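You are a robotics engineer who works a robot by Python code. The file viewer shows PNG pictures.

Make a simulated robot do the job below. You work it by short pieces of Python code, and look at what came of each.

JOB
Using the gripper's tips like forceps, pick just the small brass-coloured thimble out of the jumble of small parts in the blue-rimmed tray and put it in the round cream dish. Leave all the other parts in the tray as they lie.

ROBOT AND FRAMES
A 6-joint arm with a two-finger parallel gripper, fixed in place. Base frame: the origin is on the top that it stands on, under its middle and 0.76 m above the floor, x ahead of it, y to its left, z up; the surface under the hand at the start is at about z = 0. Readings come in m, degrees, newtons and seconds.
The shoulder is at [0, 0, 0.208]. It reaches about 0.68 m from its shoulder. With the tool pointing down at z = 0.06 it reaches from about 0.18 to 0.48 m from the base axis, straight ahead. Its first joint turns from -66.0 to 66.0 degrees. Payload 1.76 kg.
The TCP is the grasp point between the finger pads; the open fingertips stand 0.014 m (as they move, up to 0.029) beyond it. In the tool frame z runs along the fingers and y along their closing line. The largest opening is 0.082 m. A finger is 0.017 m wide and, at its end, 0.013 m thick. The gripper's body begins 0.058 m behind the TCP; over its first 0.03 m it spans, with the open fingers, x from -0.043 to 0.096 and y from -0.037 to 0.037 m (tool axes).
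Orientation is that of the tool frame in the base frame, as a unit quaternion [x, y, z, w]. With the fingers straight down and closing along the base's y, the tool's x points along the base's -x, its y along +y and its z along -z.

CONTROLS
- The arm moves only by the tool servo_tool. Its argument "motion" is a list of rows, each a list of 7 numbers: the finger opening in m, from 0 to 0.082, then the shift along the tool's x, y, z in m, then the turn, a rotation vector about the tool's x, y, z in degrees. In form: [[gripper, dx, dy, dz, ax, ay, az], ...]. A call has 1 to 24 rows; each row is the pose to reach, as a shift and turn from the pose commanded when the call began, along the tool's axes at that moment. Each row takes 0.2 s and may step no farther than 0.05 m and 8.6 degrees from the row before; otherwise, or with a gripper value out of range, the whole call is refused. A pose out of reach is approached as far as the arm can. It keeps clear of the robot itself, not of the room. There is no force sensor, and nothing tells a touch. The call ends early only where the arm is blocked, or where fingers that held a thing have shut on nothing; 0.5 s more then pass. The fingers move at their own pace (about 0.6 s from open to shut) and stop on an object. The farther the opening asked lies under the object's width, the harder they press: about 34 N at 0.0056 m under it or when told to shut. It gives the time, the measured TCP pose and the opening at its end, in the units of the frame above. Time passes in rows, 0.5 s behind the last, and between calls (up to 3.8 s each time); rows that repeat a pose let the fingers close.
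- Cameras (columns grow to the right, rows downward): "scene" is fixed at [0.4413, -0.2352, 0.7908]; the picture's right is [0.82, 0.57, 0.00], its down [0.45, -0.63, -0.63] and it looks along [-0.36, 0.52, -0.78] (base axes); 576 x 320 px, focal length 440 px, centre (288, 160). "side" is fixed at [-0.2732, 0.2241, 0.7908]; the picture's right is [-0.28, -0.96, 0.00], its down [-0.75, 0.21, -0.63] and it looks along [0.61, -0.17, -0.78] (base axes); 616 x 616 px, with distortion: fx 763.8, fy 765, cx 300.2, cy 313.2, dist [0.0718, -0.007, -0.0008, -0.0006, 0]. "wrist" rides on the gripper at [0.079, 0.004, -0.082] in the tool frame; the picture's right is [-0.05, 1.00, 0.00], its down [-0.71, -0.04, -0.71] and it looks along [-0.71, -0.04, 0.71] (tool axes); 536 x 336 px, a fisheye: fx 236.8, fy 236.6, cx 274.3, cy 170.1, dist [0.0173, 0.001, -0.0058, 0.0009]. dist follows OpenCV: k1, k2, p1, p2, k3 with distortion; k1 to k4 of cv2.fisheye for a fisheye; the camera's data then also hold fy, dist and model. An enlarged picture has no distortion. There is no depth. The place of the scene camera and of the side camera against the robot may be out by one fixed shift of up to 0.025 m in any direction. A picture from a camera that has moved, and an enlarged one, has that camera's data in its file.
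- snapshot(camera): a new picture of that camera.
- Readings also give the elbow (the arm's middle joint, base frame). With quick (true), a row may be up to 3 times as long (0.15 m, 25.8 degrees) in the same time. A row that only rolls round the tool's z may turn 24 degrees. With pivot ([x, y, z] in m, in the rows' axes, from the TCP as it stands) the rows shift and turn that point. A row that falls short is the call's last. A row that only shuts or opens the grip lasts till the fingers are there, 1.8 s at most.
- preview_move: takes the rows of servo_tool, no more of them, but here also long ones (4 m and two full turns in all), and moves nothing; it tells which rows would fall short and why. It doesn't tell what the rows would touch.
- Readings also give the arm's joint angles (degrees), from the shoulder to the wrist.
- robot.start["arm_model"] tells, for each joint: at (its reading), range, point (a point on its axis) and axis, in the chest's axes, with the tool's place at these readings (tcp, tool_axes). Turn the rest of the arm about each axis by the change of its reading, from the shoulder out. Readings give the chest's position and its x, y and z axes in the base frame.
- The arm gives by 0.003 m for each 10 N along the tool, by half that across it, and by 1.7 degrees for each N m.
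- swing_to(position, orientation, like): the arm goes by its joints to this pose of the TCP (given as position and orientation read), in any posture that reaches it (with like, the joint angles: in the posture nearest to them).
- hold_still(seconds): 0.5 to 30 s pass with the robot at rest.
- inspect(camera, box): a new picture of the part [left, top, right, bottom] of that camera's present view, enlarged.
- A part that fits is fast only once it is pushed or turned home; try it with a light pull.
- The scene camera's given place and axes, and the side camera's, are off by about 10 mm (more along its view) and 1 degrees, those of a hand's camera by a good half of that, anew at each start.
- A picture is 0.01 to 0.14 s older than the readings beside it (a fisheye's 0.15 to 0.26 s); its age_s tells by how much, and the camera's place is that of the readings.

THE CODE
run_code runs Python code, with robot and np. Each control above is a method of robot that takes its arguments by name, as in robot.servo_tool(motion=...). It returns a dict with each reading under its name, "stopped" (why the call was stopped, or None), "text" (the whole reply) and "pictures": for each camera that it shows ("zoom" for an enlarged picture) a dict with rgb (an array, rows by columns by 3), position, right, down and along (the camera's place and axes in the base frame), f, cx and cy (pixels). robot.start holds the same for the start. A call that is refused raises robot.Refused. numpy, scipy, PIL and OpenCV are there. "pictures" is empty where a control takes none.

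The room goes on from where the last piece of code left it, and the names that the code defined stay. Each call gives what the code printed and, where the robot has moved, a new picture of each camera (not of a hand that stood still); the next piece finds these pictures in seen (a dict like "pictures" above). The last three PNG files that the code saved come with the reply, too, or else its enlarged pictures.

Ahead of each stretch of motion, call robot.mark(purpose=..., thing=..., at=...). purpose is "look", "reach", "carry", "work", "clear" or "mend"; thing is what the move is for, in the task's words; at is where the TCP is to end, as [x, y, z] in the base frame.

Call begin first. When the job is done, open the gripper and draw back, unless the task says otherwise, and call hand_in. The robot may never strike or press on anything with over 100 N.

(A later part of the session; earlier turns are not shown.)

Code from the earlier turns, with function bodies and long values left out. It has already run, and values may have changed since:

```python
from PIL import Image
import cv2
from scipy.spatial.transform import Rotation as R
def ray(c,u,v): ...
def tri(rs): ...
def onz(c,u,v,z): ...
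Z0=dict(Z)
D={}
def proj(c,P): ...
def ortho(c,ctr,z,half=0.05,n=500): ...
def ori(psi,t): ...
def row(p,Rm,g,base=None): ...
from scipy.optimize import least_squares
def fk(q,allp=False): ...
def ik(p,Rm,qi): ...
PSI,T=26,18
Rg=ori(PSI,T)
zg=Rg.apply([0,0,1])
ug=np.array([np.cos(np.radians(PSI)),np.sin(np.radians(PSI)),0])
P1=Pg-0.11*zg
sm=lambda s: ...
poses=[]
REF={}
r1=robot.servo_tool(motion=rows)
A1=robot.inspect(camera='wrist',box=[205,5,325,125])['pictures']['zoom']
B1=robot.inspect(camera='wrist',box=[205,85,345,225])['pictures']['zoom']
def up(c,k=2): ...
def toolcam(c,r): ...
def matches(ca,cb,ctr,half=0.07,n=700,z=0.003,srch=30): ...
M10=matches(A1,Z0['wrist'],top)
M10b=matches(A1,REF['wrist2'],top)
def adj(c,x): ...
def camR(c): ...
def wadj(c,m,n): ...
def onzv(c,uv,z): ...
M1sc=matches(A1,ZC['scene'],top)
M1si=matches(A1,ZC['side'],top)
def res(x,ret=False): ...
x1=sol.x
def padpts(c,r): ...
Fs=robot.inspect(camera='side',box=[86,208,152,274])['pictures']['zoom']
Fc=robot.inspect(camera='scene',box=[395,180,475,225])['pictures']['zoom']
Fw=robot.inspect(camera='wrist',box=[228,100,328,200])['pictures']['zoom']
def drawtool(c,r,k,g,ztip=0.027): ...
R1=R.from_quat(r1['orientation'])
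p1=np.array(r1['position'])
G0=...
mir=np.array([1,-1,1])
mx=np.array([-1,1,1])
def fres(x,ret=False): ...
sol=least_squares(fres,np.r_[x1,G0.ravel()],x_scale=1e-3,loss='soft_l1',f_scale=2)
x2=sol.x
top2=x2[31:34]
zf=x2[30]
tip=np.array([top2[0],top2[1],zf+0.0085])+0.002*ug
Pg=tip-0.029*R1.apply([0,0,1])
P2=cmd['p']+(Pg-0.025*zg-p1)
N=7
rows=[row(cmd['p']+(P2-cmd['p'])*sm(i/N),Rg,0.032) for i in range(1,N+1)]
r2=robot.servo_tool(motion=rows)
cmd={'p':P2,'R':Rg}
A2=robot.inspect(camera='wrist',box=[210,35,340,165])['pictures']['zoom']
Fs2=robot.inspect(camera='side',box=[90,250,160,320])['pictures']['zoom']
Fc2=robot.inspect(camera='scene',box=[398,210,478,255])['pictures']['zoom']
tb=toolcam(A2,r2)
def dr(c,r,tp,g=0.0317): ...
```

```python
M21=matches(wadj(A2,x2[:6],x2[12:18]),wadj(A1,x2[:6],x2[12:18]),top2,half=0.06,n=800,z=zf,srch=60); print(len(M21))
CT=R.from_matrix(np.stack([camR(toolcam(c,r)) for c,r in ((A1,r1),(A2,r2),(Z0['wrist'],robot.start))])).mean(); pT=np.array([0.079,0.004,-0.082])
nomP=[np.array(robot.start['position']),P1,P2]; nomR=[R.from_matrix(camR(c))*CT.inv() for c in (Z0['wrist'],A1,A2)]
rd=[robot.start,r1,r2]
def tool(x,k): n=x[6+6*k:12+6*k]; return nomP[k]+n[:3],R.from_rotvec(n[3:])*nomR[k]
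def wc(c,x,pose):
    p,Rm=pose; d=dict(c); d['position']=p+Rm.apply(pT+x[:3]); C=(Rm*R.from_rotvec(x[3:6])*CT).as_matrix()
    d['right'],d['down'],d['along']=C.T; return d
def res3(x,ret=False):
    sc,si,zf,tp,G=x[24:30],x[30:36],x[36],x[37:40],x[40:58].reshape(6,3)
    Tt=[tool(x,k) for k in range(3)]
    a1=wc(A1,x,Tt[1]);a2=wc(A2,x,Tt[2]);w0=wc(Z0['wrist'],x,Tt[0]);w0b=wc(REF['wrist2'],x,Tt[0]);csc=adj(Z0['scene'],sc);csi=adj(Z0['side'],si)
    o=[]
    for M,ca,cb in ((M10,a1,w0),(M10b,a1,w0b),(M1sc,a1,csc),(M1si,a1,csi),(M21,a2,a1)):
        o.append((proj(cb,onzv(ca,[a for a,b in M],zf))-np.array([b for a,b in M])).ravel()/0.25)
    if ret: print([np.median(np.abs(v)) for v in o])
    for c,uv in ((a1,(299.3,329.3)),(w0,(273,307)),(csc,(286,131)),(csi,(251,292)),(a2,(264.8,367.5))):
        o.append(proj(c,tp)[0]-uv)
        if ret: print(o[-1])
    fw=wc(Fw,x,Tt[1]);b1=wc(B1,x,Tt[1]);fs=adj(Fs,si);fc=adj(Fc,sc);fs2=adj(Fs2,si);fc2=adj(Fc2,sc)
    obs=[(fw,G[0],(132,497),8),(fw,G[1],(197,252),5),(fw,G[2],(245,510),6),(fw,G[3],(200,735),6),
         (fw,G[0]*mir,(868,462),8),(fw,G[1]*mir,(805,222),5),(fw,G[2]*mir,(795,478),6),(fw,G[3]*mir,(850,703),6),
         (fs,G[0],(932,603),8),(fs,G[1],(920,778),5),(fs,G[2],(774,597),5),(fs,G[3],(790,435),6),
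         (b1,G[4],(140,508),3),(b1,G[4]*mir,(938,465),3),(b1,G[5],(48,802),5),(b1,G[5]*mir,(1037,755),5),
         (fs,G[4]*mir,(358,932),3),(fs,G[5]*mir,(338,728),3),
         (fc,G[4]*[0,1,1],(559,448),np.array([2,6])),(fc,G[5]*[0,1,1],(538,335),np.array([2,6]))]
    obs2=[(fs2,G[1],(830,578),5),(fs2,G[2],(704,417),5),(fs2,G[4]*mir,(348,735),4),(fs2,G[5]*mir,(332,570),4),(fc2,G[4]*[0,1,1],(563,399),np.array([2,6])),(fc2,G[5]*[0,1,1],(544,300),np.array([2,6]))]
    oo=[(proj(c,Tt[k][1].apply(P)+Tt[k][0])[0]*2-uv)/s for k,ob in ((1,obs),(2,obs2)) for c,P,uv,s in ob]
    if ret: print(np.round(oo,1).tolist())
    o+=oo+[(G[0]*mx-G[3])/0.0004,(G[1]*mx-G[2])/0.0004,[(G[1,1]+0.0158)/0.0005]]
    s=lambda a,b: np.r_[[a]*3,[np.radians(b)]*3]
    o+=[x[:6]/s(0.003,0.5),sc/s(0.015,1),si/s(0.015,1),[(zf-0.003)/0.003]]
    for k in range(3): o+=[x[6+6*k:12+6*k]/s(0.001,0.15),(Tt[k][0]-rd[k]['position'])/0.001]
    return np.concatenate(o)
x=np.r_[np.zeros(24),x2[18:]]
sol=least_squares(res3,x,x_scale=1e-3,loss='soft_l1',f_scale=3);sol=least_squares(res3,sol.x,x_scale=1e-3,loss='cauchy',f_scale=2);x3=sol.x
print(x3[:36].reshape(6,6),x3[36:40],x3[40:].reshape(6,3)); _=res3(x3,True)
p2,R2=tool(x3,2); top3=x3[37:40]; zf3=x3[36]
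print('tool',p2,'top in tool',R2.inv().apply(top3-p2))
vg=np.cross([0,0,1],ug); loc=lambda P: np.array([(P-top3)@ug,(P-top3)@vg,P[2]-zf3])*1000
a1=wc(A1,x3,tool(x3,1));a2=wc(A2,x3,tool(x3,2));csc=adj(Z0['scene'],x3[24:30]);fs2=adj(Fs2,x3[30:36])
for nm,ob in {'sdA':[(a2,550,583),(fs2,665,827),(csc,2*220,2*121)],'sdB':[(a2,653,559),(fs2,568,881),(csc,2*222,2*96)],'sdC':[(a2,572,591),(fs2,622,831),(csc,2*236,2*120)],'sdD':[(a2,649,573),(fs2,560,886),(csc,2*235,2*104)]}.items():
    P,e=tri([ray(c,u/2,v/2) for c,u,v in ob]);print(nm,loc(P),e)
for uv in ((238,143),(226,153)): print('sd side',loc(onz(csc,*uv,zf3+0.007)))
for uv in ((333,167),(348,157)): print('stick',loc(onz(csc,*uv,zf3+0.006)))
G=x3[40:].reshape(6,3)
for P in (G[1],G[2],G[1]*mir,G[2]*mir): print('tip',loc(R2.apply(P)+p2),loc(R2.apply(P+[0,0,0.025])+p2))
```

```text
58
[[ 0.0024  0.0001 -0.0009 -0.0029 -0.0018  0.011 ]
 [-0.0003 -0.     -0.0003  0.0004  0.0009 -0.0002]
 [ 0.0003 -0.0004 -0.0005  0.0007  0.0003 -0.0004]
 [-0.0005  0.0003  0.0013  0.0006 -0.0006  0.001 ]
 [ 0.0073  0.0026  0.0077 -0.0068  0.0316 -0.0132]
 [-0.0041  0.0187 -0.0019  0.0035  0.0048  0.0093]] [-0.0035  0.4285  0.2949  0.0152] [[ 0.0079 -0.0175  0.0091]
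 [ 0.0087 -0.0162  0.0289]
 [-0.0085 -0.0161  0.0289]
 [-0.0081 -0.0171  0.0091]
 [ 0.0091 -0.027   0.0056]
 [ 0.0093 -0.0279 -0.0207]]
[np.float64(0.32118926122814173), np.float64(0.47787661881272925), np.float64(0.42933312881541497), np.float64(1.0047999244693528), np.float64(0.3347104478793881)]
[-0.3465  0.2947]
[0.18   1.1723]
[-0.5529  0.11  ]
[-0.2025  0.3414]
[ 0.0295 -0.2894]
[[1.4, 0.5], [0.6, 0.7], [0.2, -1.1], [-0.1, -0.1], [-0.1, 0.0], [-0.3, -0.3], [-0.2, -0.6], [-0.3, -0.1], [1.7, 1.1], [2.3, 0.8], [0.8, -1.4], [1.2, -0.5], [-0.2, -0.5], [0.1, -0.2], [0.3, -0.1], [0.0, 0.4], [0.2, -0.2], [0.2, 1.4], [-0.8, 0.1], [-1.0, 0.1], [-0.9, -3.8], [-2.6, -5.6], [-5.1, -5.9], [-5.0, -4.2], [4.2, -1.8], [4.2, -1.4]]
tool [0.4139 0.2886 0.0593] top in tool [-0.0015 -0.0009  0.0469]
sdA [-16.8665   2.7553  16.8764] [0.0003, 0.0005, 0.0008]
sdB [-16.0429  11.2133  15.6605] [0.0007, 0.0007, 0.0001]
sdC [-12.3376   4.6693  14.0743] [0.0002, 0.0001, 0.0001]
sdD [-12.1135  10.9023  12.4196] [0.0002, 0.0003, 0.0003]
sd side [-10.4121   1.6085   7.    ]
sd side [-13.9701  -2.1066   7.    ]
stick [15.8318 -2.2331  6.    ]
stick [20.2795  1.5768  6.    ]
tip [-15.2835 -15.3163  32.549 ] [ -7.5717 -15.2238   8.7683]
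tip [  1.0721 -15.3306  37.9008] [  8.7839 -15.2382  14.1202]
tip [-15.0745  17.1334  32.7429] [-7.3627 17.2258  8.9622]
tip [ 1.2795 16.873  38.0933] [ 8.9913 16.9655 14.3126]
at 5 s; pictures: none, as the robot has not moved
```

```python
A2b=robot.inspect(camera='wrist',box=[210,35,340,165])['pictures']['zoom']
Fs2b=robot.inspect(camera='side',box=[90,250,160,320])['pictures']['zoom']
print({a:b for a,b in A2.items() if a!='rgb'});print({a:b for a,b in A2b.items() if a!='rgb'})
gr=lambda c:cv2.cvtColor(np.ascontiguousarray(c['rgb']),cv2.COLOR_RGB2GRAY).astype(np.float32)
print(cv2.phaseCorrelate(gr(A2)[100:360,100:450],gr(A2b)[100:360,100:450]),cv2.phaseCorrelate(gr(Fs2)[:200,30:400],gr(Fs2b)[:200,30:400]))
print(fk(np.array(r2['joint angles']))[0],fk(np.array(r1['joint angles']))[0],fk(np.array(robot.start['joint angles']))[0])
for k,c in enumerate((Z0['wrist'],A1,A2)): print(c['position']-nomR[k].apply(pT),nomP[k],rd[k]['position'],tool(x3,k)[0])
sol=least_squares(res3,x3,x_scale=1e-3,loss='soft_l1',f_scale=3);x3b=sol.x
print(x3b[:36].reshape(6,6),x3b[36:40],x3b[40:].reshape(6,3)); _=res3(x3b,True)
```

```text
{'position': array([0.322 , 0.2494, 0.1111]), 'right': array([-0.3847,  0.9228,  0.0227]), 'down': array([0.4285, 0.1567, 0.8898]), 'along': array([ 0.8176,  0.352 , -0.4558]), 'f': 843.8, 'cx': 264.9, 'cy': 554.1, 'age_s': 0.215}
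{'position': array([0.322 , 0.2494, 0.1111]), 'right': array([-0.3847,  0.9228,  0.0227]), 'down': array([0.4285, 0.1567, 0.8898]), 'along': array([ 0.8176,  0.352 , -0.4558]), 'f': 843.8, 'cx': 264.9, 'cy': 554.1, 'age_s': 0.215}
((-0.007394846038863534, -0.0023941676502658993), 0.988083704960199) ((0.5075591297759843, 0.0069478665693480934), 0.9850701620483399)
[0.4134 0.2889 0.0588] [0.3912 0.2806 0.1413] [0.1672 0.1763 0.3496]
[0.1685 0.1771 0.3501] [0.1669 0.1761 0.3488] [0.1669, 0.1761, 0.3488] [0.1666 0.1761 0.3485]
[0.3933 0.2817 0.1413] [0.3902 0.2795 0.1412] [0.3901, 0.2806, 0.1413] [0.3906 0.2792 0.1407]
[0.4142 0.2894 0.0574] [0.4143 0.2883 0.058 ] [0.4136, 0.2868, 0.0577] [0.4139 0.2886 0.0593]
[[ 0.0018  0.0002 -0.0024 -0.0023 -0.0014  0.0121]
 [-0.0004  0.0001 -0.0003  0.0008  0.0016  0.0001]
 [ 0.0004 -0.0005 -0.0007  0.0006  0.0006 -0.0002]
 [-0.0005  0.0001  0.0011  0.0012 -0.001   0.0011]
 [ 0.0074  0.0017  0.007  -0.005   0.0324 -0.0138]
 [-0.0034  0.0197 -0.0011  0.0031  0.0049  0.0082]] [-0.002   0.4284  0.2946  0.0166] [[ 0.0078 -0.0173  0.007 ]
 [ 0.0085 -0.016   0.027 ]
 [-0.0083 -0.0159  0.0268]
 [-0.0081 -0.017   0.007 ]
 [ 0.009  -0.0269  0.0038]
 [ 0.0091 -0.0278 -0.0223]]
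[np.float64(0.3730710836433673), np.float64(0.4751923982179278), np.float64(0.50664278807335), np.float64(1.0093889319947493), np.float64(0.3439258823499358)]
[-0.3613  0.2094]
[0.1647 1.1074]
[-0.4653  0.0307]
[-0.198   0.3842]
[ 0.0264 -0.3225]
[[1.5, 0.6], [1.1, 0.5], [0.5, -1.7], [0.1, -0.0], [-0.1, 0.1], [-0.6, -0.5], [-0.3, -1.2], [-0.3, -0.0], [1.9, 1.1], [2.3, 1.0], [1.2, -0.6], [1.5, -0.3], [-0.4, -1.0], [0.5, -0.9], [0.1, -0.4], [0.3, -0.0], [1.2, 0.2], [1.3, 1.9], [-2.2, -0.5], [-2.4, -0.6], [-0.9, -3.4], [-2.1, -4.6], [-4.3, -5.4], [-4.0, -3.6], [2.5, -2.1], [2.5, -1.8]]
at 5 s; pictures: 041_zoom.png, 042_zoom.png
```

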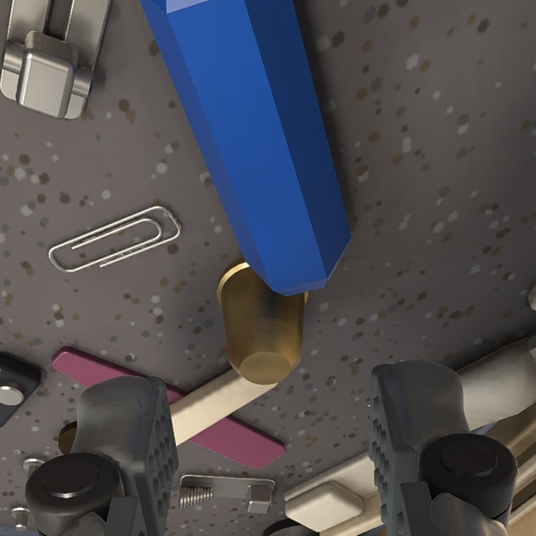

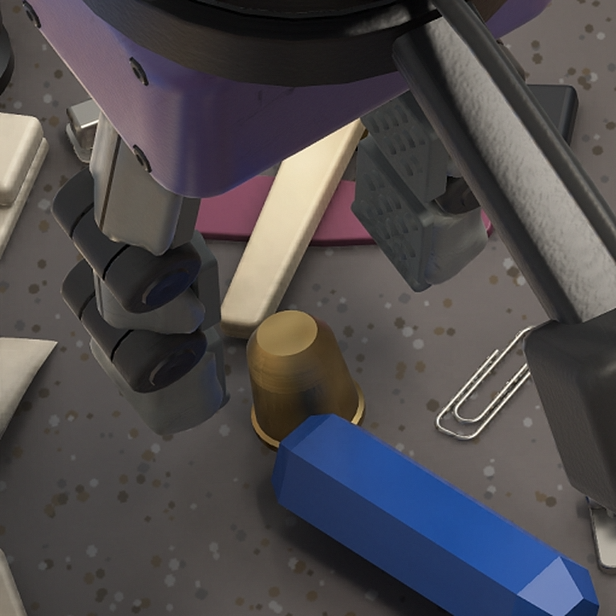

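```python
wc0=wc
d1=poses[-1][0]-poses[-2][0];w1=(poses[-1][1]*poses[-2][1].inv()).as_rotvec()/np.linalg.norm(d1);d1/=np.linalg.norm(d1)
d2=(P2-P1)/np.linalg.norm(P2-P1)
def wc(c,x,pose):
    p,Rm=pose
    if len(x)>58:
        if abs(p[2]-P1[2])<0.02: p=p-x[58]*d1; Rm=R.from_rotvec(-x[58]*w1)*Rm
        elif abs(p[2]-P2[2])<0.01: p=p-x[59]*d2
    return wc0(c,x,(p,Rm))
sol=least_squares(lambda x:np.r_[res3(x),x[58:]/0.003],np.r_[x3b,0,0],x_scale=1e-3,loss='soft_l1',f_scale=2);x4=sol.x
print(x4[:36].reshape(6,6),x4[36:40],x4[40:58].reshape(6,3),x4[58:]); _=res3(x4,True)
p2,R2=tool(x4,2); top3=x4[37:40]; zf3=x4[36]; G=x4[40:58].reshape(6,3)
print('tool',p2,'top in tool',R2.inv().apply(top3-p2))
for P in (G[1],G[2],G[1]*mir,G[2]*mir): print('tip',loc(R2.apply(P)+p2),loc(R2.apply(P+[0,0,0.025])+p2))
```

```text
[[ 0.0008 -0.0002 -0.0012 -0.0023 -0.003   0.0075]
 [-0.0001  0.     -0.0001  0.0007  0.0015 -0.0017]
 [ 0.0007 -0.0002 -0.0002  0.0008 -0.002   0.0019]
 [-0.001  -0.0001  0.0003  0.0009  0.0009 -0.0001]
 [ 0.0077  0.0071  0.0058 -0.0075  0.0324 -0.0108]
 [ 0.0004  0.0175 -0.0054  0.0031  0.0037  0.0113]] [0.0012 0.4272 0.2942 0.0197] [[ 0.0079 -0.0174  0.0061]
 [ 0.0084 -0.0162  0.0261]
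 [-0.0084 -0.0161  0.0259]
 [-0.0079 -0.0171  0.0061]
 [ 0.0096 -0.0267  0.0019]
 [ 0.0096 -0.0275 -0.0241]] [0.0027 0.004 ]
[np.float64(0.33948010278345464), np.float64(0.4799947755292351), np.float64(0.46982375285483613), np.float64(1.0110266664611345), np.float64(0.3122641963097976)]
[-0.3965  0.312 ]
[0.1907 1.1805]
[-0.6143  0.0999]
[-0.2565  0.3078]
[ 0.0474 -0.4096]
[[1.4, 0.5], [0.9, 1.2], [0.2, -1.4], [-0.1, -0.2], [-0.0, 0.1], [-0.5, 0.3], [-0.2, -0.9], [-0.2, -0.2], [1.2, 0.8], [1.0, 0.3], [-0.0, -1.5], [0.6, -0.8], [-0.3, -0.4], [-0.1, -0.1], [0.6, 0.4], [-0.5, 0.9], [0.6, -0.3], [0.4, 0.5], [0.3, -0.2], [-0.3, -0.3], [0.7, 0.8], [-0.3, -0.6], [-1.5, -0.0], [-1.5, 1.1], [0.1, -0.8], [0.1, -0.4]]
tool [0.4133 0.2882 0.0583] top in tool [-0.0025 -0.0008  0.0413]
tip [-15.164  -15.3629  29.5388] [ -7.4808 -15.2556   5.749 ]
tip [  0.7115 -15.4007  34.8518] [  8.3948 -15.2934  11.0619]
tip [-14.9198  16.9736  29.7635] [-7.2365 17.0809  5.9737]
tip [ 0.954  16.6979 35.0748] [ 8.6372 16.8051 11.285 ]
at 5 s; pictures: none, as the robot has not moved
```

```python
P3=cmd['p']+0.0093*ug-0.0007*vg+np.array([0,0,-0.0233])
N=5
rows=[row(cmd['p']+(P3-cmd['p'])*sm(i/N),Rg,0.032) for i in range(1,N+1)]+[row(P3,Rg,0.011)]
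robot.mark(purpose='reach',thing='brass-coloured thimble',at=[float(v) for v in P3])
r3=robot.servo_tool(motion=rows); print(r3['text'],r3['stopped']); cmd={'p':P3,'R':Rg}; print(P3)
A3=robot.inspect(camera='wrist',box=[210,65,340,195])['pictures']['zoom']
Fs3=robot.inspect(camera='side',box=[90,255,160,325])['pictures']['zoom']
Fc3=robot.inspect(camera='scene',box=[398,218,478,263])['pictures']['zoom']
```

```text
t: 7.1
position: [0.4217, 0.2916, 0.0356]
orientation: [-0.223, 0.962, 0.038, 0.151]
grip_width: 0.0152
joint angles: [-36.2, 61.6, 0.0, 51.5, 4.2, 49.1, 6.5]
elbow: [0.1717, 0.1269, 0.2959]
joints allow a turn about the tool's z of: [160.0, -170.0]
chest position: [-0.0012, 0.0009, 0.2078]
chest axes: [[1.0, 0.0, 0.0], [0.0, 1.0, 0.0], [0.0, 0.0, 1.0]] None
[0.423  0.2917 0.0347]
at 7 s; pictures: scene, wrist, side, 044_zoom.png, 045_zoom.png, 046_zoom.png
```

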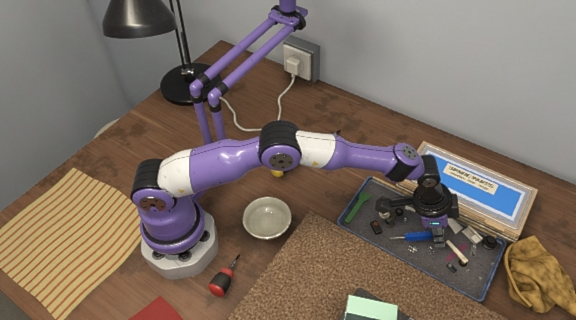

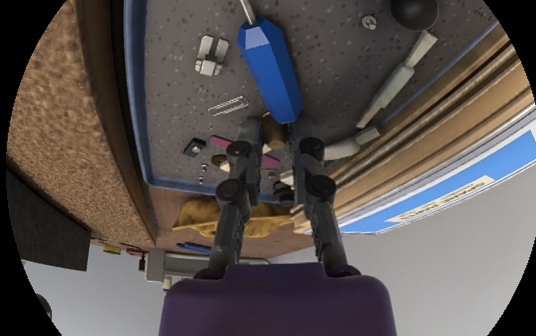

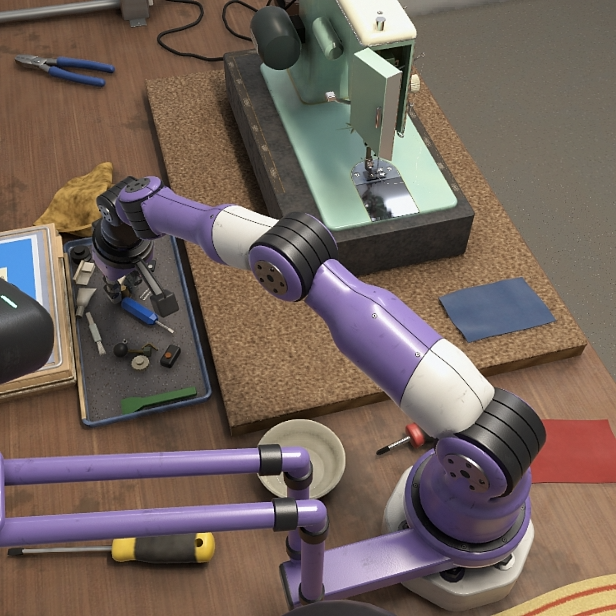

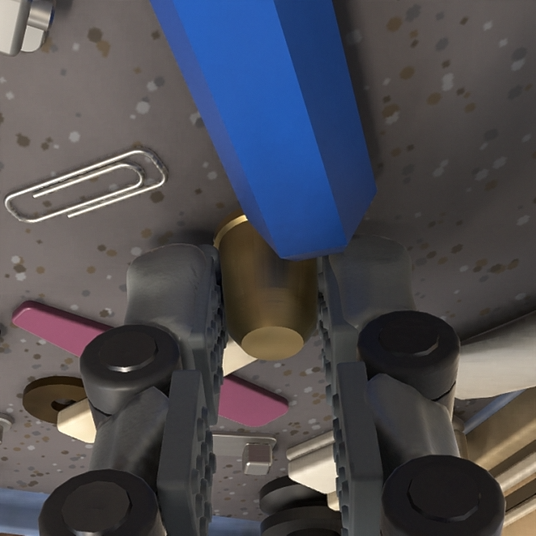

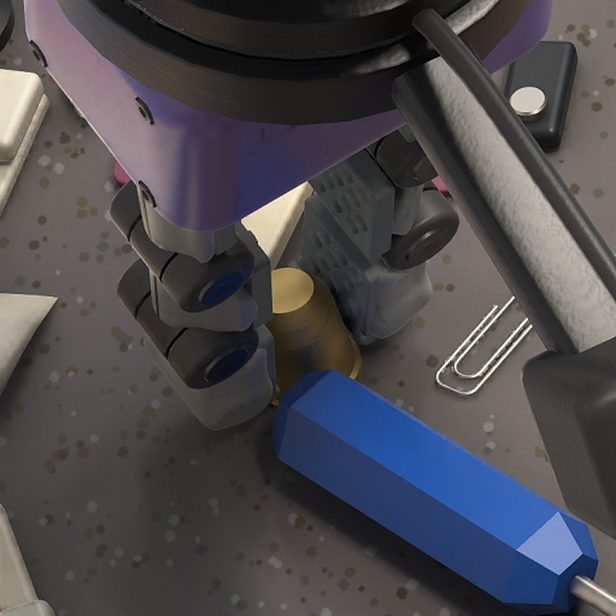

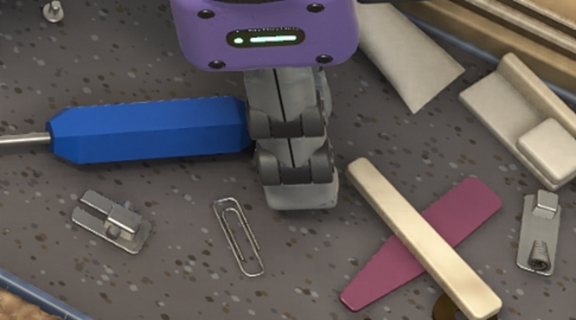

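```python
dw=wc(D['wrist'],x4,tool(x4,0));dsc=adj(D['scene'],x4[24:30]);dsi=adj(D['side'],x4[30:36])
rim={0:(dw,[(88,50),(98,130),(135,208),(200,265),(275,286),(350,264),(405,190),(423,80),(413,5)]),
     1:(dsc,[(162,160),(185,97),(240,56),(293,47),(360,63),(405,115),(413,150),(385,215),(290,261),(200,236)]),
     2:(dsi,[(310,100),(180,130),(110,200),(440,137),(515,220),(541,315),(505,425),(420,495),(130,448)])}
def circ(P):
    s=np.linalg.lstsq(np.c_[2*P[:,:2],np.ones(len(P))],(P[:,:2]**2).sum(1),rcond=None)[0];return np.r_[s[:2],np.sqrt(s[2]+s[0]**2+s[1]**2)]
for z in (0.025,0.03,0.035,0.04):
    print(z,[circ(onzv(c,uv,z)) for c,uv in rim.values()])
for z in (0.002,0.006,0.01):
    print(z,circ(onzv(dw,[(180,65),(200,140),(275,188),(330,158),(351,90),(325,5),(194,5)],z)),circ(onzv(dsc,[(297,126),(330,134),(362,180),(225,188),(292,240),(250,142)],z)))
```

```text
0.025 [array([0.1186, 0.1358, 0.0508]), array([0.115 , 0.1391, 0.0503]), array([0.1203, 0.1361, 0.0506])]
0.03 [array([0.1183, 0.1364, 0.0502]), array([0.1171, 0.1367, 0.05  ]), array([0.1178, 0.1368, 0.0502])]
0.035 [array([0.1179, 0.1369, 0.0496]), array([0.1193, 0.1343, 0.0497]), array([0.1152, 0.1375, 0.0499])]
0.04 [array([0.1175, 0.1375, 0.049 ]), array([0.1215, 0.132 , 0.0493]), array([0.1126, 0.1382, 0.0496])]
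0.002 [0.1183 0.1364 0.0272] [0.1165 0.1391 0.0274]
0.006 [0.118  0.1368 0.0269] [0.1181 0.1372 0.0273]
0.01 [0.1178 0.1372 0.0267] [0.1198 0.1354 0.0271]
at 7 s; pictures: none, as the robot has not moved
```

```python
pg=p2+(P3-P2); baseT=R2.inv().apply(np.r_[top3[:2],zf3]-pg); print('thimble base in tool',baseT)
dc=np.array([0.118,0.1366]); er=dc/np.linalg.norm(dc)
Pd=np.r_[er*0.188,0.006+baseT[2]+0.0027+0.0005]; print(Pd)
P4=Pd+[0,0,0.022]; PSD=45; Rd=ori(PSD,0)
def bez(C,s):
    C=np.array(C,float)
    while len(C)>1: C=C[:-1]*(1-s)+C[1:]*s
    return C[0]
Cp=[P3,P3+[0,0,0.05]+0.003*ug,P3+[0,0,0.11],np.r_[P4[:2],0.15],np.r_[P4[:2],0.10],P4]
N=22; poses=[]; q=np.array(r3['joint angles'])
for i in range(1,N+1):
    s=0.55*sm(i/N)+0.45*i/N; p=bez(Cp,s); f=np.clip((p-P3)[:2]@(P4-P3)[:2]/np.sum((P4-P3)[:2]**2),0,1)
    Rm=ori(PSI+(PSD-PSI)*f,T*(1-f)); poses.append((p,Rm)); q,e=ik(p,Rm,q); print(i,p,q.round(1))
rows=[row(p,Rm,0.011) for p,Rm in poses]
print(robot.preview_move(motion=rows+[row(Pd-[0,0,0.004],Rd,0.011),row(Pd+[0.01,0.01,0.10],Rd,0.03)])['text'])
Ds=robot.inspect(camera='side',box=[250,410,355,510])['pictures']['zoom']
Dc=robot.inspect(camera='scene',box=[222,194,312,244])['pictures']['zoom']
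def enh(c):
    g=up(c).astype(np.float32).mean(2); g=cv2.GaussianBlur(g,(0,0),1.5); return np.repeat(np.clip(128+14*(g-cv2.GaussianBlur(g,(0,0),8)),0,255).astype(np.uint8)[...,None],3,2).copy()
th=np.radians(np.arange(0,360,10))
for nm,c in (('a',adj(Ds,x4[30:36])),('b',adj(Dc,x4[24:30]))):
    im=enh(c)
    for rr,z,col in ((0.027,0.005,(255,0,0)),(0.0501,0.030,(0,255,0))):
        for u in proj(c,np.c_[dc[0]+rr*np.cos(th),dc[1]+rr*np.sin(th),th*0+z])*2: cv2.circle(im,(int(u[0]),int(u[1])),2,col,-1)
    Image.fromarray(im).save(nm+'.png')
```

```text
thimble base in tool [ 0.0048 -0.0001  0.0339]
[0.1229 0.1423 0.0431]
1 [0.4233 0.2918 0.0407] [-36.3  61.5   0.   50.6   4.9  50.1   6. ]
2 [0.4232 0.2918 0.0483] [-36.3  60.6   0.   50.4   5.1  51.2   5.9]
3 [0.422  0.2912 0.0574] [-36.3  59.3   0.   50.8   5.1  52.2   5.7]
4 [0.4187 0.2895 0.0675] [-36.4  57.1   0.   52.3   5.1  53.    5.5]
5 [0.412  0.2862 0.0783] [-36.4  54.    0.   55.5   4.8  53.4   5.4]
6 [0.4009 0.2807 0.0891] [-36.5  49.6   0.   60.6   4.3  53.2   5.2]
7 [0.3846 0.2726 0.0994] [-36.6  44.2   0.   67.6   3.6  52.6   5. ]
8 [0.3629 0.2617 0.1085] [-36.9  37.9   0.   75.9   2.9  51.9   4.6]
9 [0.3362 0.2485 0.1159] [-37.3  31.    0.   85.    2.1  51.3   4.1]
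10 [0.3058 0.2333 0.1212] [-38.   24.    0.   94.3   1.4  50.8   3.4]
11 [0.2734 0.2172 0.1241] [-38.9  17.    0.  103.5   0.8  50.6   2.7]
12 [0.241  0.2011 0.1244] [-40.1  10.4   0.  112.    0.5  50.5   2.2]
13 [0.2106 0.186  0.1222] [-41.6   4.5   0.  119.7   0.3  50.5   1.9]
14 [0.184  0.1727 0.1179] [-43.3  -0.3   0.  126.3   0.2  50.3   2. ]
15 [0.1624 0.1619 0.1119] [-45.   -3.9   0.  131.7   0.2  49.8   2.4]
16 [0.1461 0.1538 0.1046] [-46.6  -6.2   0.  136.    0.1  48.8   3. ]
17 [0.135  0.1483 0.0968] [-47.8  -7.1   0.  139.1   0.1  47.3   3.5]
18 [0.1282 0.1449 0.0888] [-48.5  -7.    0.  141.3   0.   45.4   3.8]
19 [0.1248 0.1432 0.0814] [-49.   -6.2   0.  142.7   0.   43.4   4.1]
20 [0.1233 0.1425 0.0748] [-49.1  -5.1   0.  143.5   0.   41.5   4.2]
21 [0.1229 0.1423 0.0693] [-49.2  -3.9   0.  144.    0.   39.8   4.2]
22 [0.1229 0.1423 0.0651] [-49.2  -2.9   0.  144.4   0.   38.5   4.2]
every row is in reach
at 7 s; pictures: scene, wrist, side, a.png, b.png
```

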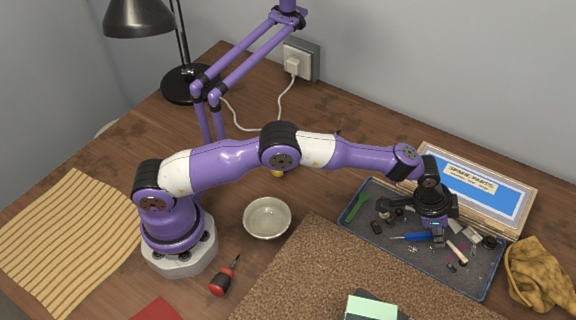

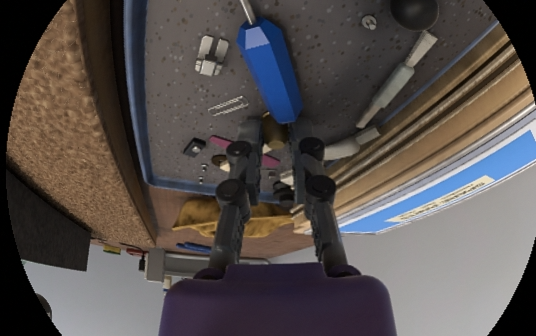

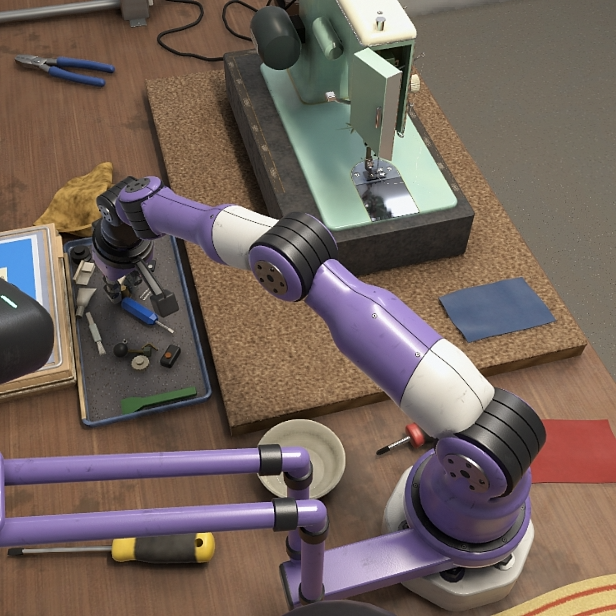

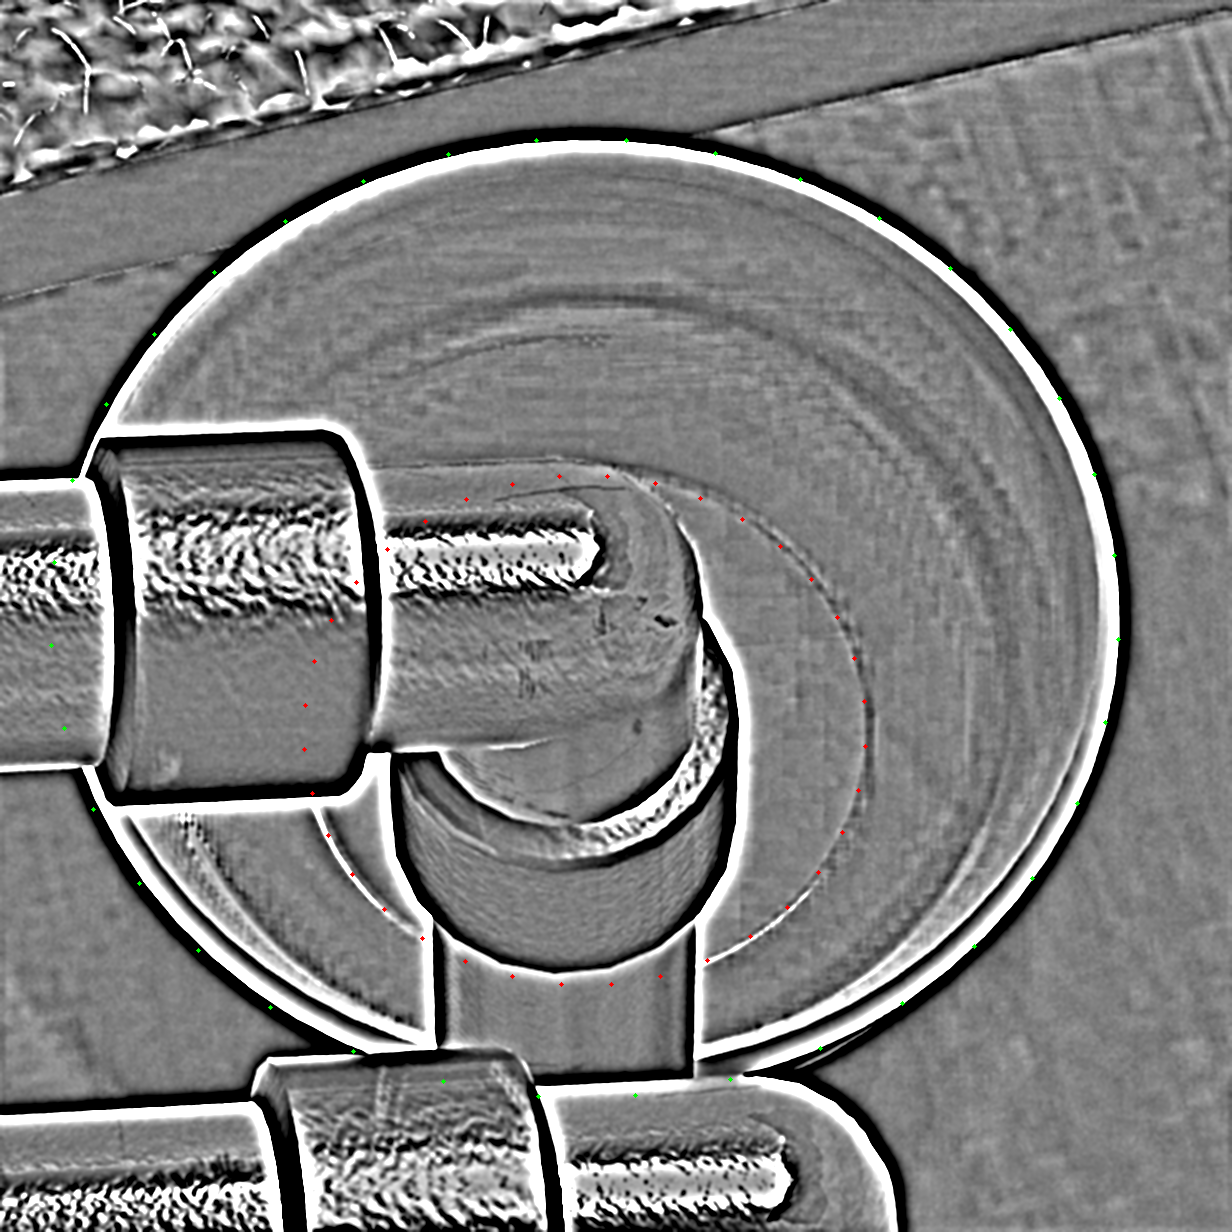

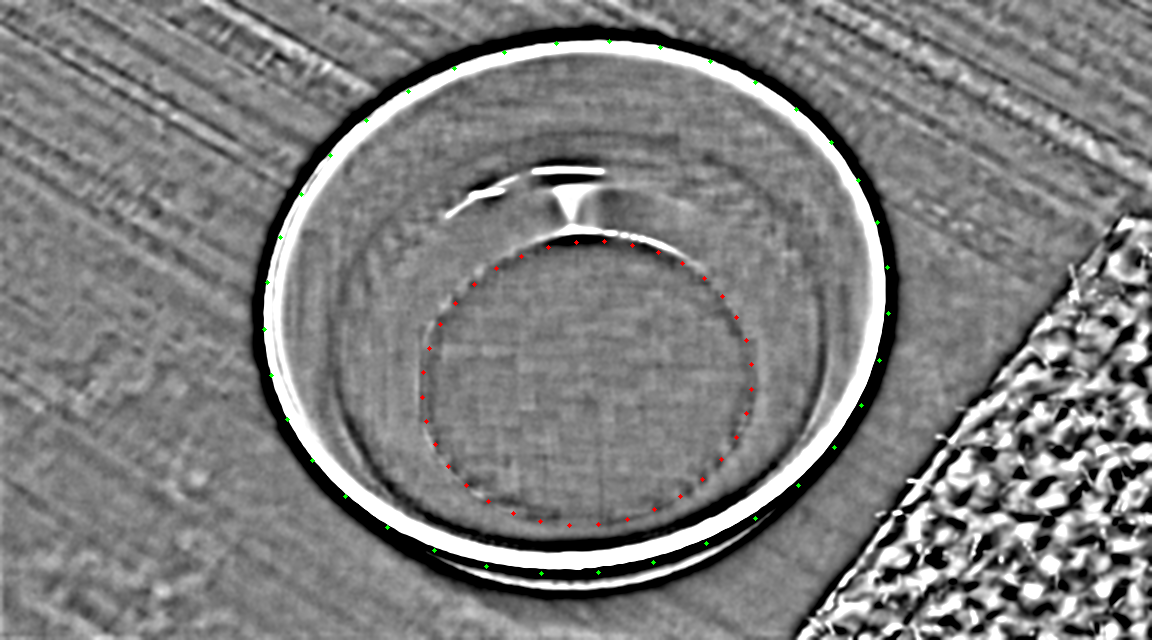

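```python
robot.mark(purpose='carry',thing='brass-coloured thimble',at=[float(v) for v in Pd])
r4=robot.servo_tool(motion=rows); print(r4['text'],r4['stopped']); cmd={'p':poses[-1][0],'R':poses[-1][1]}
A4=robot.inspect(camera='wrist',box=[170,10,380,200])['pictures']['zoom']
Ds4=robot.inspect(camera='side',box=[240,385,365,510])['pictures']['zoom']
Dc4=robot.inspect(camera='scene',box=[212,180,322,244])['pictures']['zoom']
```

```text
t: 12.1
position: [0.1218, 0.1422, 0.0651]
orientation: [-0.382, 0.924, 0.001, 0.0]
grip_width: 0.0152
joint angles: [-49.3, -3.1, 0.0, 144.4, -0.1, 38.6, 4.4]
elbow: [0.0078, 0.0092, 0.4413]
joints allow a turn about the tool's z of: [160.0, -170.0]
chest position: [-0.0012, 0.0009, 0.2078]
chest axes: [[1.0, 0.0, 0.0], [0.0, 1.0, 0.0], [0.0, 0.0, 1.0]] None
at 12 s; pictures: scene, wrist, side, 053_zoom.png, 054_zoom.png, 055_zoom.png
```

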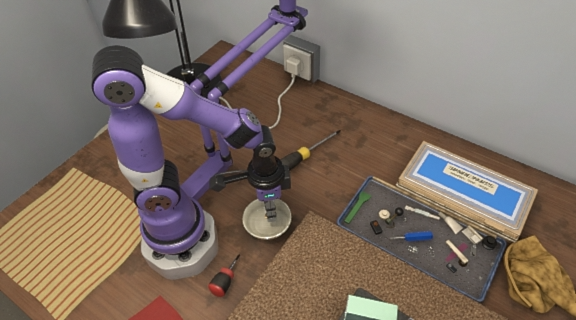

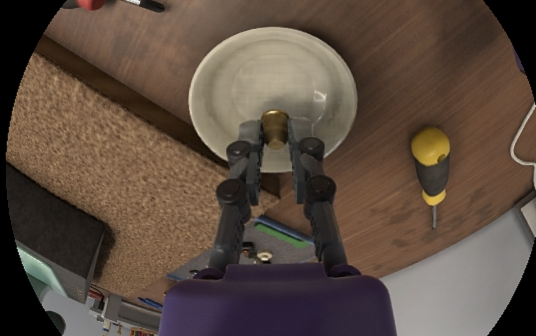

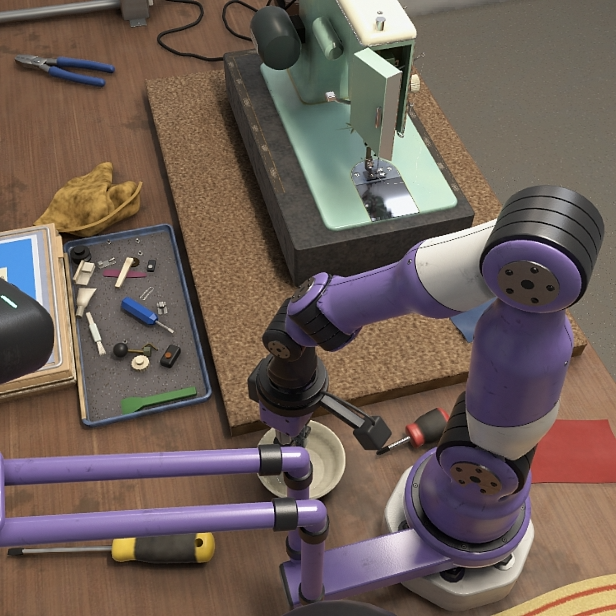

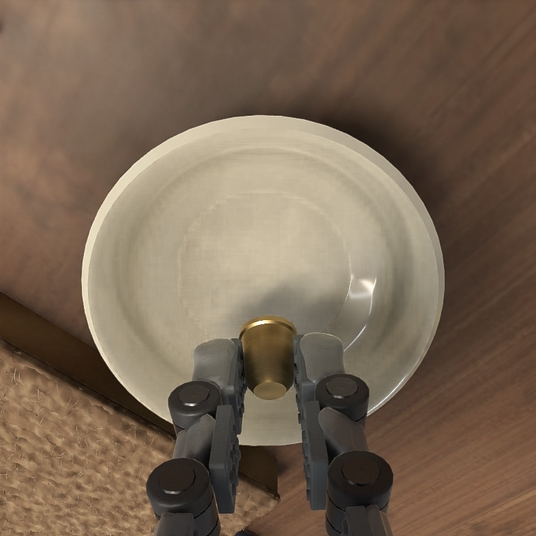

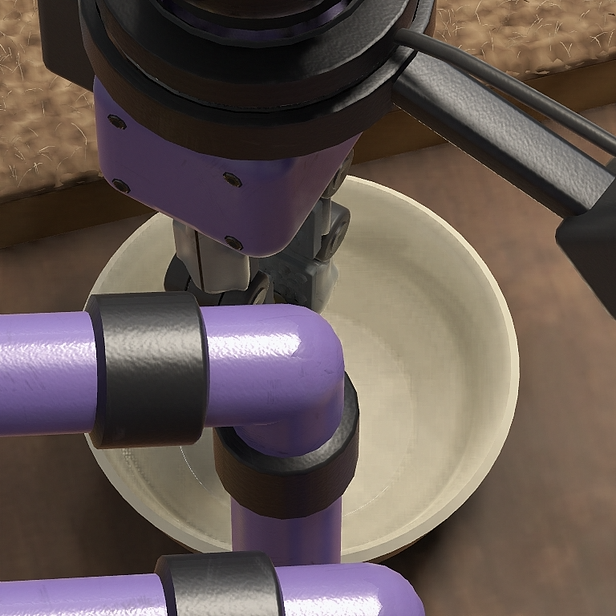

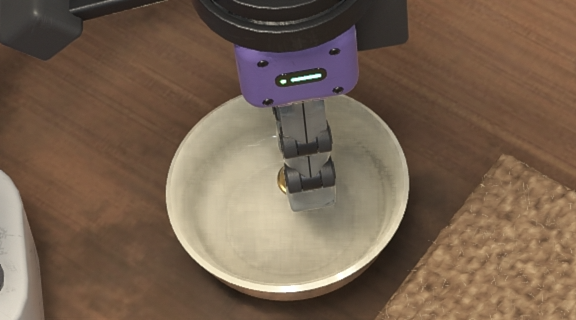

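```python
a4=wc0(A4,x4,(cmd['p'],R.from_matrix(camR(A4))*CT.inv()))
for z in (0.026,0.028,0.03,0.032):
    print(z,circ(onzv(a4,[(262,115),(82,280),(444,285),(270,446),(140,157),(385,157),(125,385),(400,392)],z)))
print(proj(a4,cmd['p']+cmd['R'].apply(baseT)),proj(a4,cmd['p']+cmd['R'].apply(R2.inv().apply(top3-pg))))
c=adj(Dc4,x4[24:30]); print(proj(c,cmd['p']+cmd['R'].apply([[0,-0.0186,0.003],[0,-0.022,-0.023]])))
```

```text
0.026 [0.1197 0.138  0.0515]
0.028 [0.1187 0.1371 0.0506]
0.03 [0.1178 0.1363 0.0498]
0.032 [0.1169 0.1355 0.0489]
[[266.9388 335.0247]] [[269.0802 389.4927]]
[[308.512  177.4163]
 [305.8329 147.9994]]
at 12 s; pictures: none, as the robot has not moved
```

```python
Pd=np.r_[P4[:2],0.042]
robot.mark(purpose='carry',thing='brass-coloured thimble',at=[float(v) for v in Pd])
N=4
r5=robot.servo_tool(motion=[row(cmd['p']+(Pd-cmd['p'])*sm(i/N),Rd,0.011) for i in range(1,N+1)]); print(r5['text'],r5['stopped']); cmd={'p':Pd,'R':Rd}
if r5['stopped'] is None:
    P6=Pd+np.r_[er*0.012,0.115]
    robot.mark(purpose='clear',thing='brass-coloured thimble',at=[float(v) for v in P6])
    N=7
    r6=robot.servo_tool(motion=[row(Pd,Rd,0.032)]+[row(bez([Pd,Pd+[0,0,0.06],P6],sm(i/N)),Rd,0.032 if i<5 else 0.0815) for i in range(1,N+1)]); print(r6['text'],r6['stopped']); cmd={'p':P6,'R':Rd}
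Dc5=robot.inspect(camera='scene',box=[222,194,312,244])['pictures']['zoom']
Ts=robot.inspect(camera='side',box=[50,220,230,430])['pictures']['zoom']
Image.fromarray(up(Dc5)).save('a.png')
df=np.clip(np.abs(Ts['rgb'].astype(int)-REF['side']['rgb'])*4,0,255).astype(np.uint8)
Image.fromarray(np.hstack([REF['side']['rgb'],Ts['rgb'],df])).save('b.png')
```

```text
t: 13.1
position: [0.1221, 0.1425, 0.0425]
orientation: [-0.382, 0.924, 0.002, 0.001]
grip_width: 0.0152
joint angles: [-49.3, 2.7, 0.0, 145.6, -0.1, 31.6, 4.4]
elbow: [0.0213, 0.0259, 0.438]
joints allow a turn about the tool's z of: [160.0, -170.0]
chest position: [-0.0012, 0.0009, 0.2078]
chest axes: [[1.0, 0.0, 0.0], [0.0, 1.0, 0.0], [0.0, 0.0, 1.0]] None
t: 15.7
position: [0.1308, 0.1517, 0.1586]
orientation: [-0.382, 0.924, 0.002, 0.001]
grip_width: 0.0817
joint angles: [-48.7, -15.0, 0.0, 130.4, -0.5, 64.3, 4.3]
elbow: [-0.0214, -0.0253, 0.4364]
joints allow a turn about the tool's z of: [160.0, -170.0]
chest position: [-0.0012, 0.0009, 0.2078]
chest axes: [[1.0, 0.0, 0.0], [0.0, 1.0, 0.0], [0.0, 0.0, 1.0]] None
at 16 s; pictures: scene, wrist, side, a.png, b.png
```

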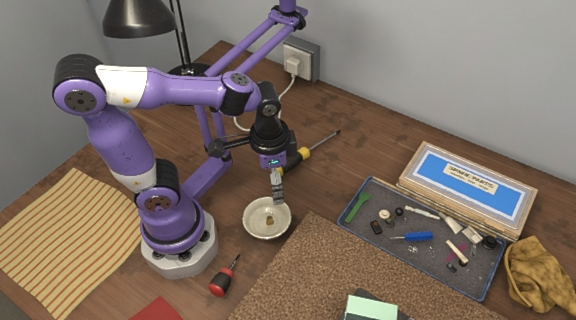

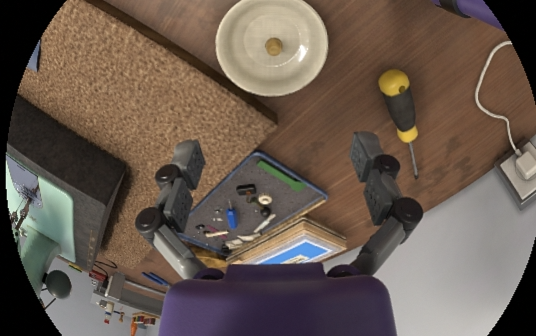

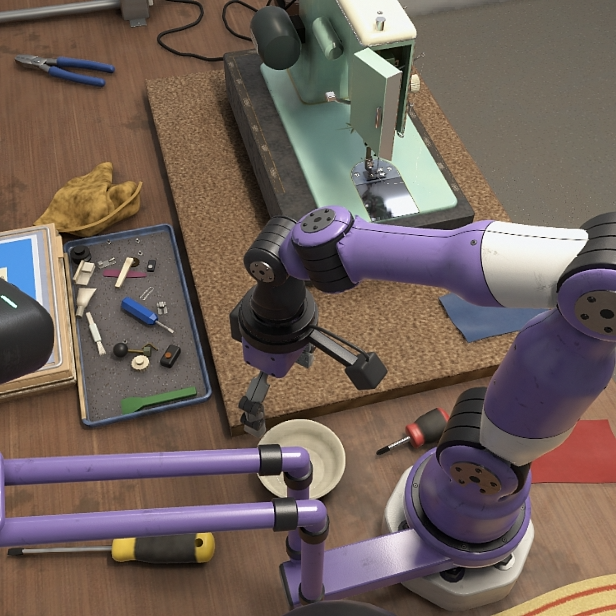

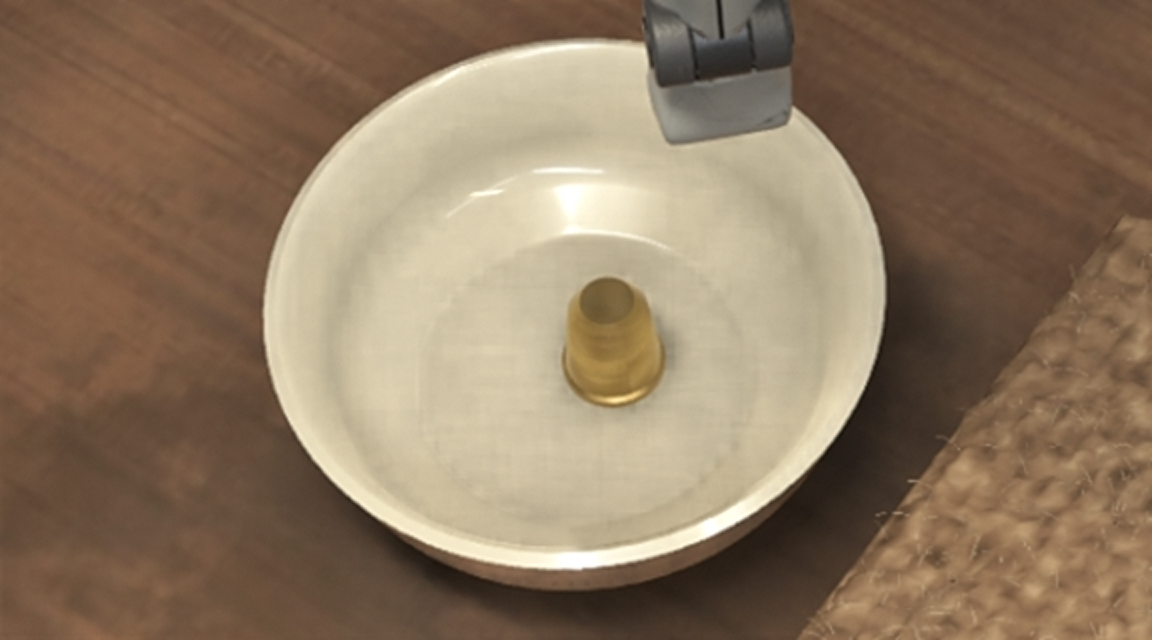

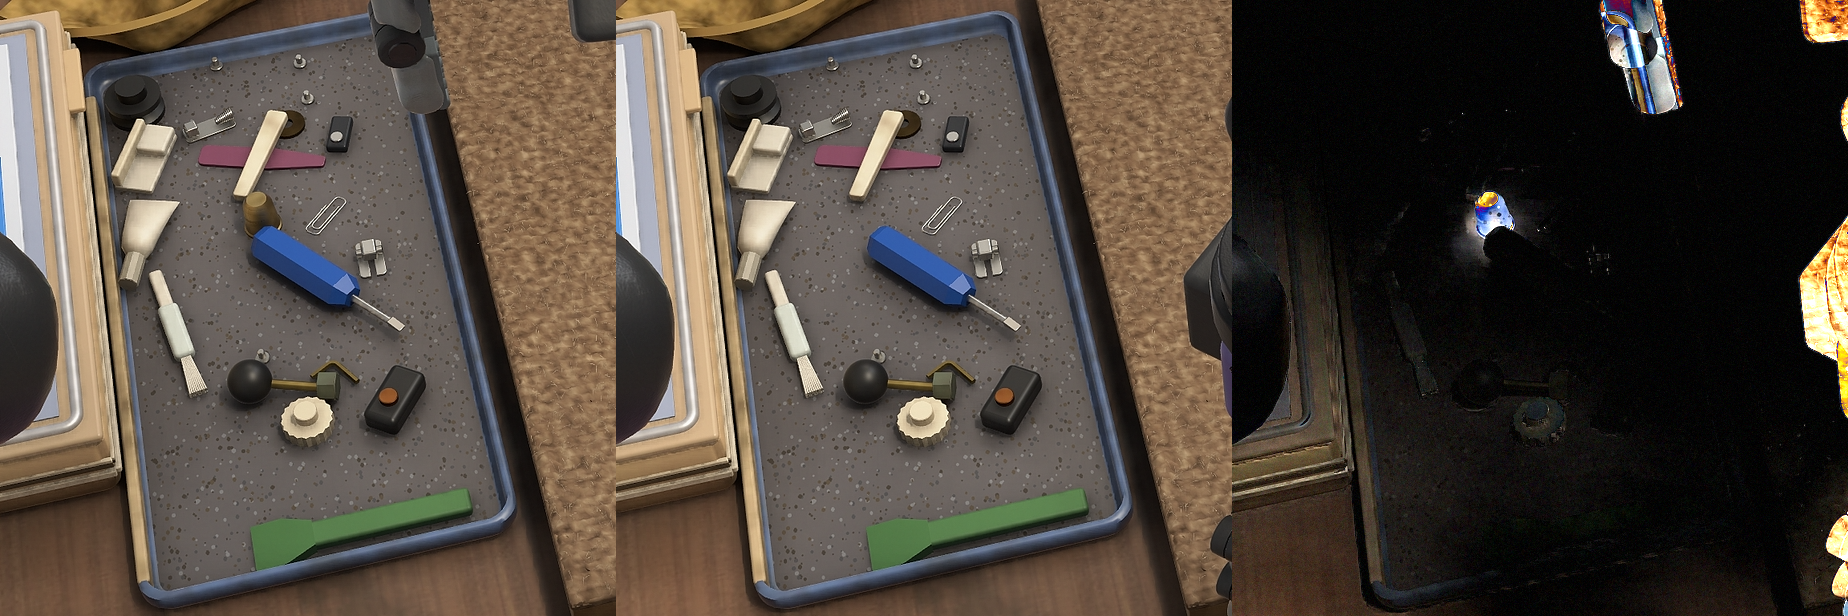

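Request:
hand_in()

```text
Handed in.
```

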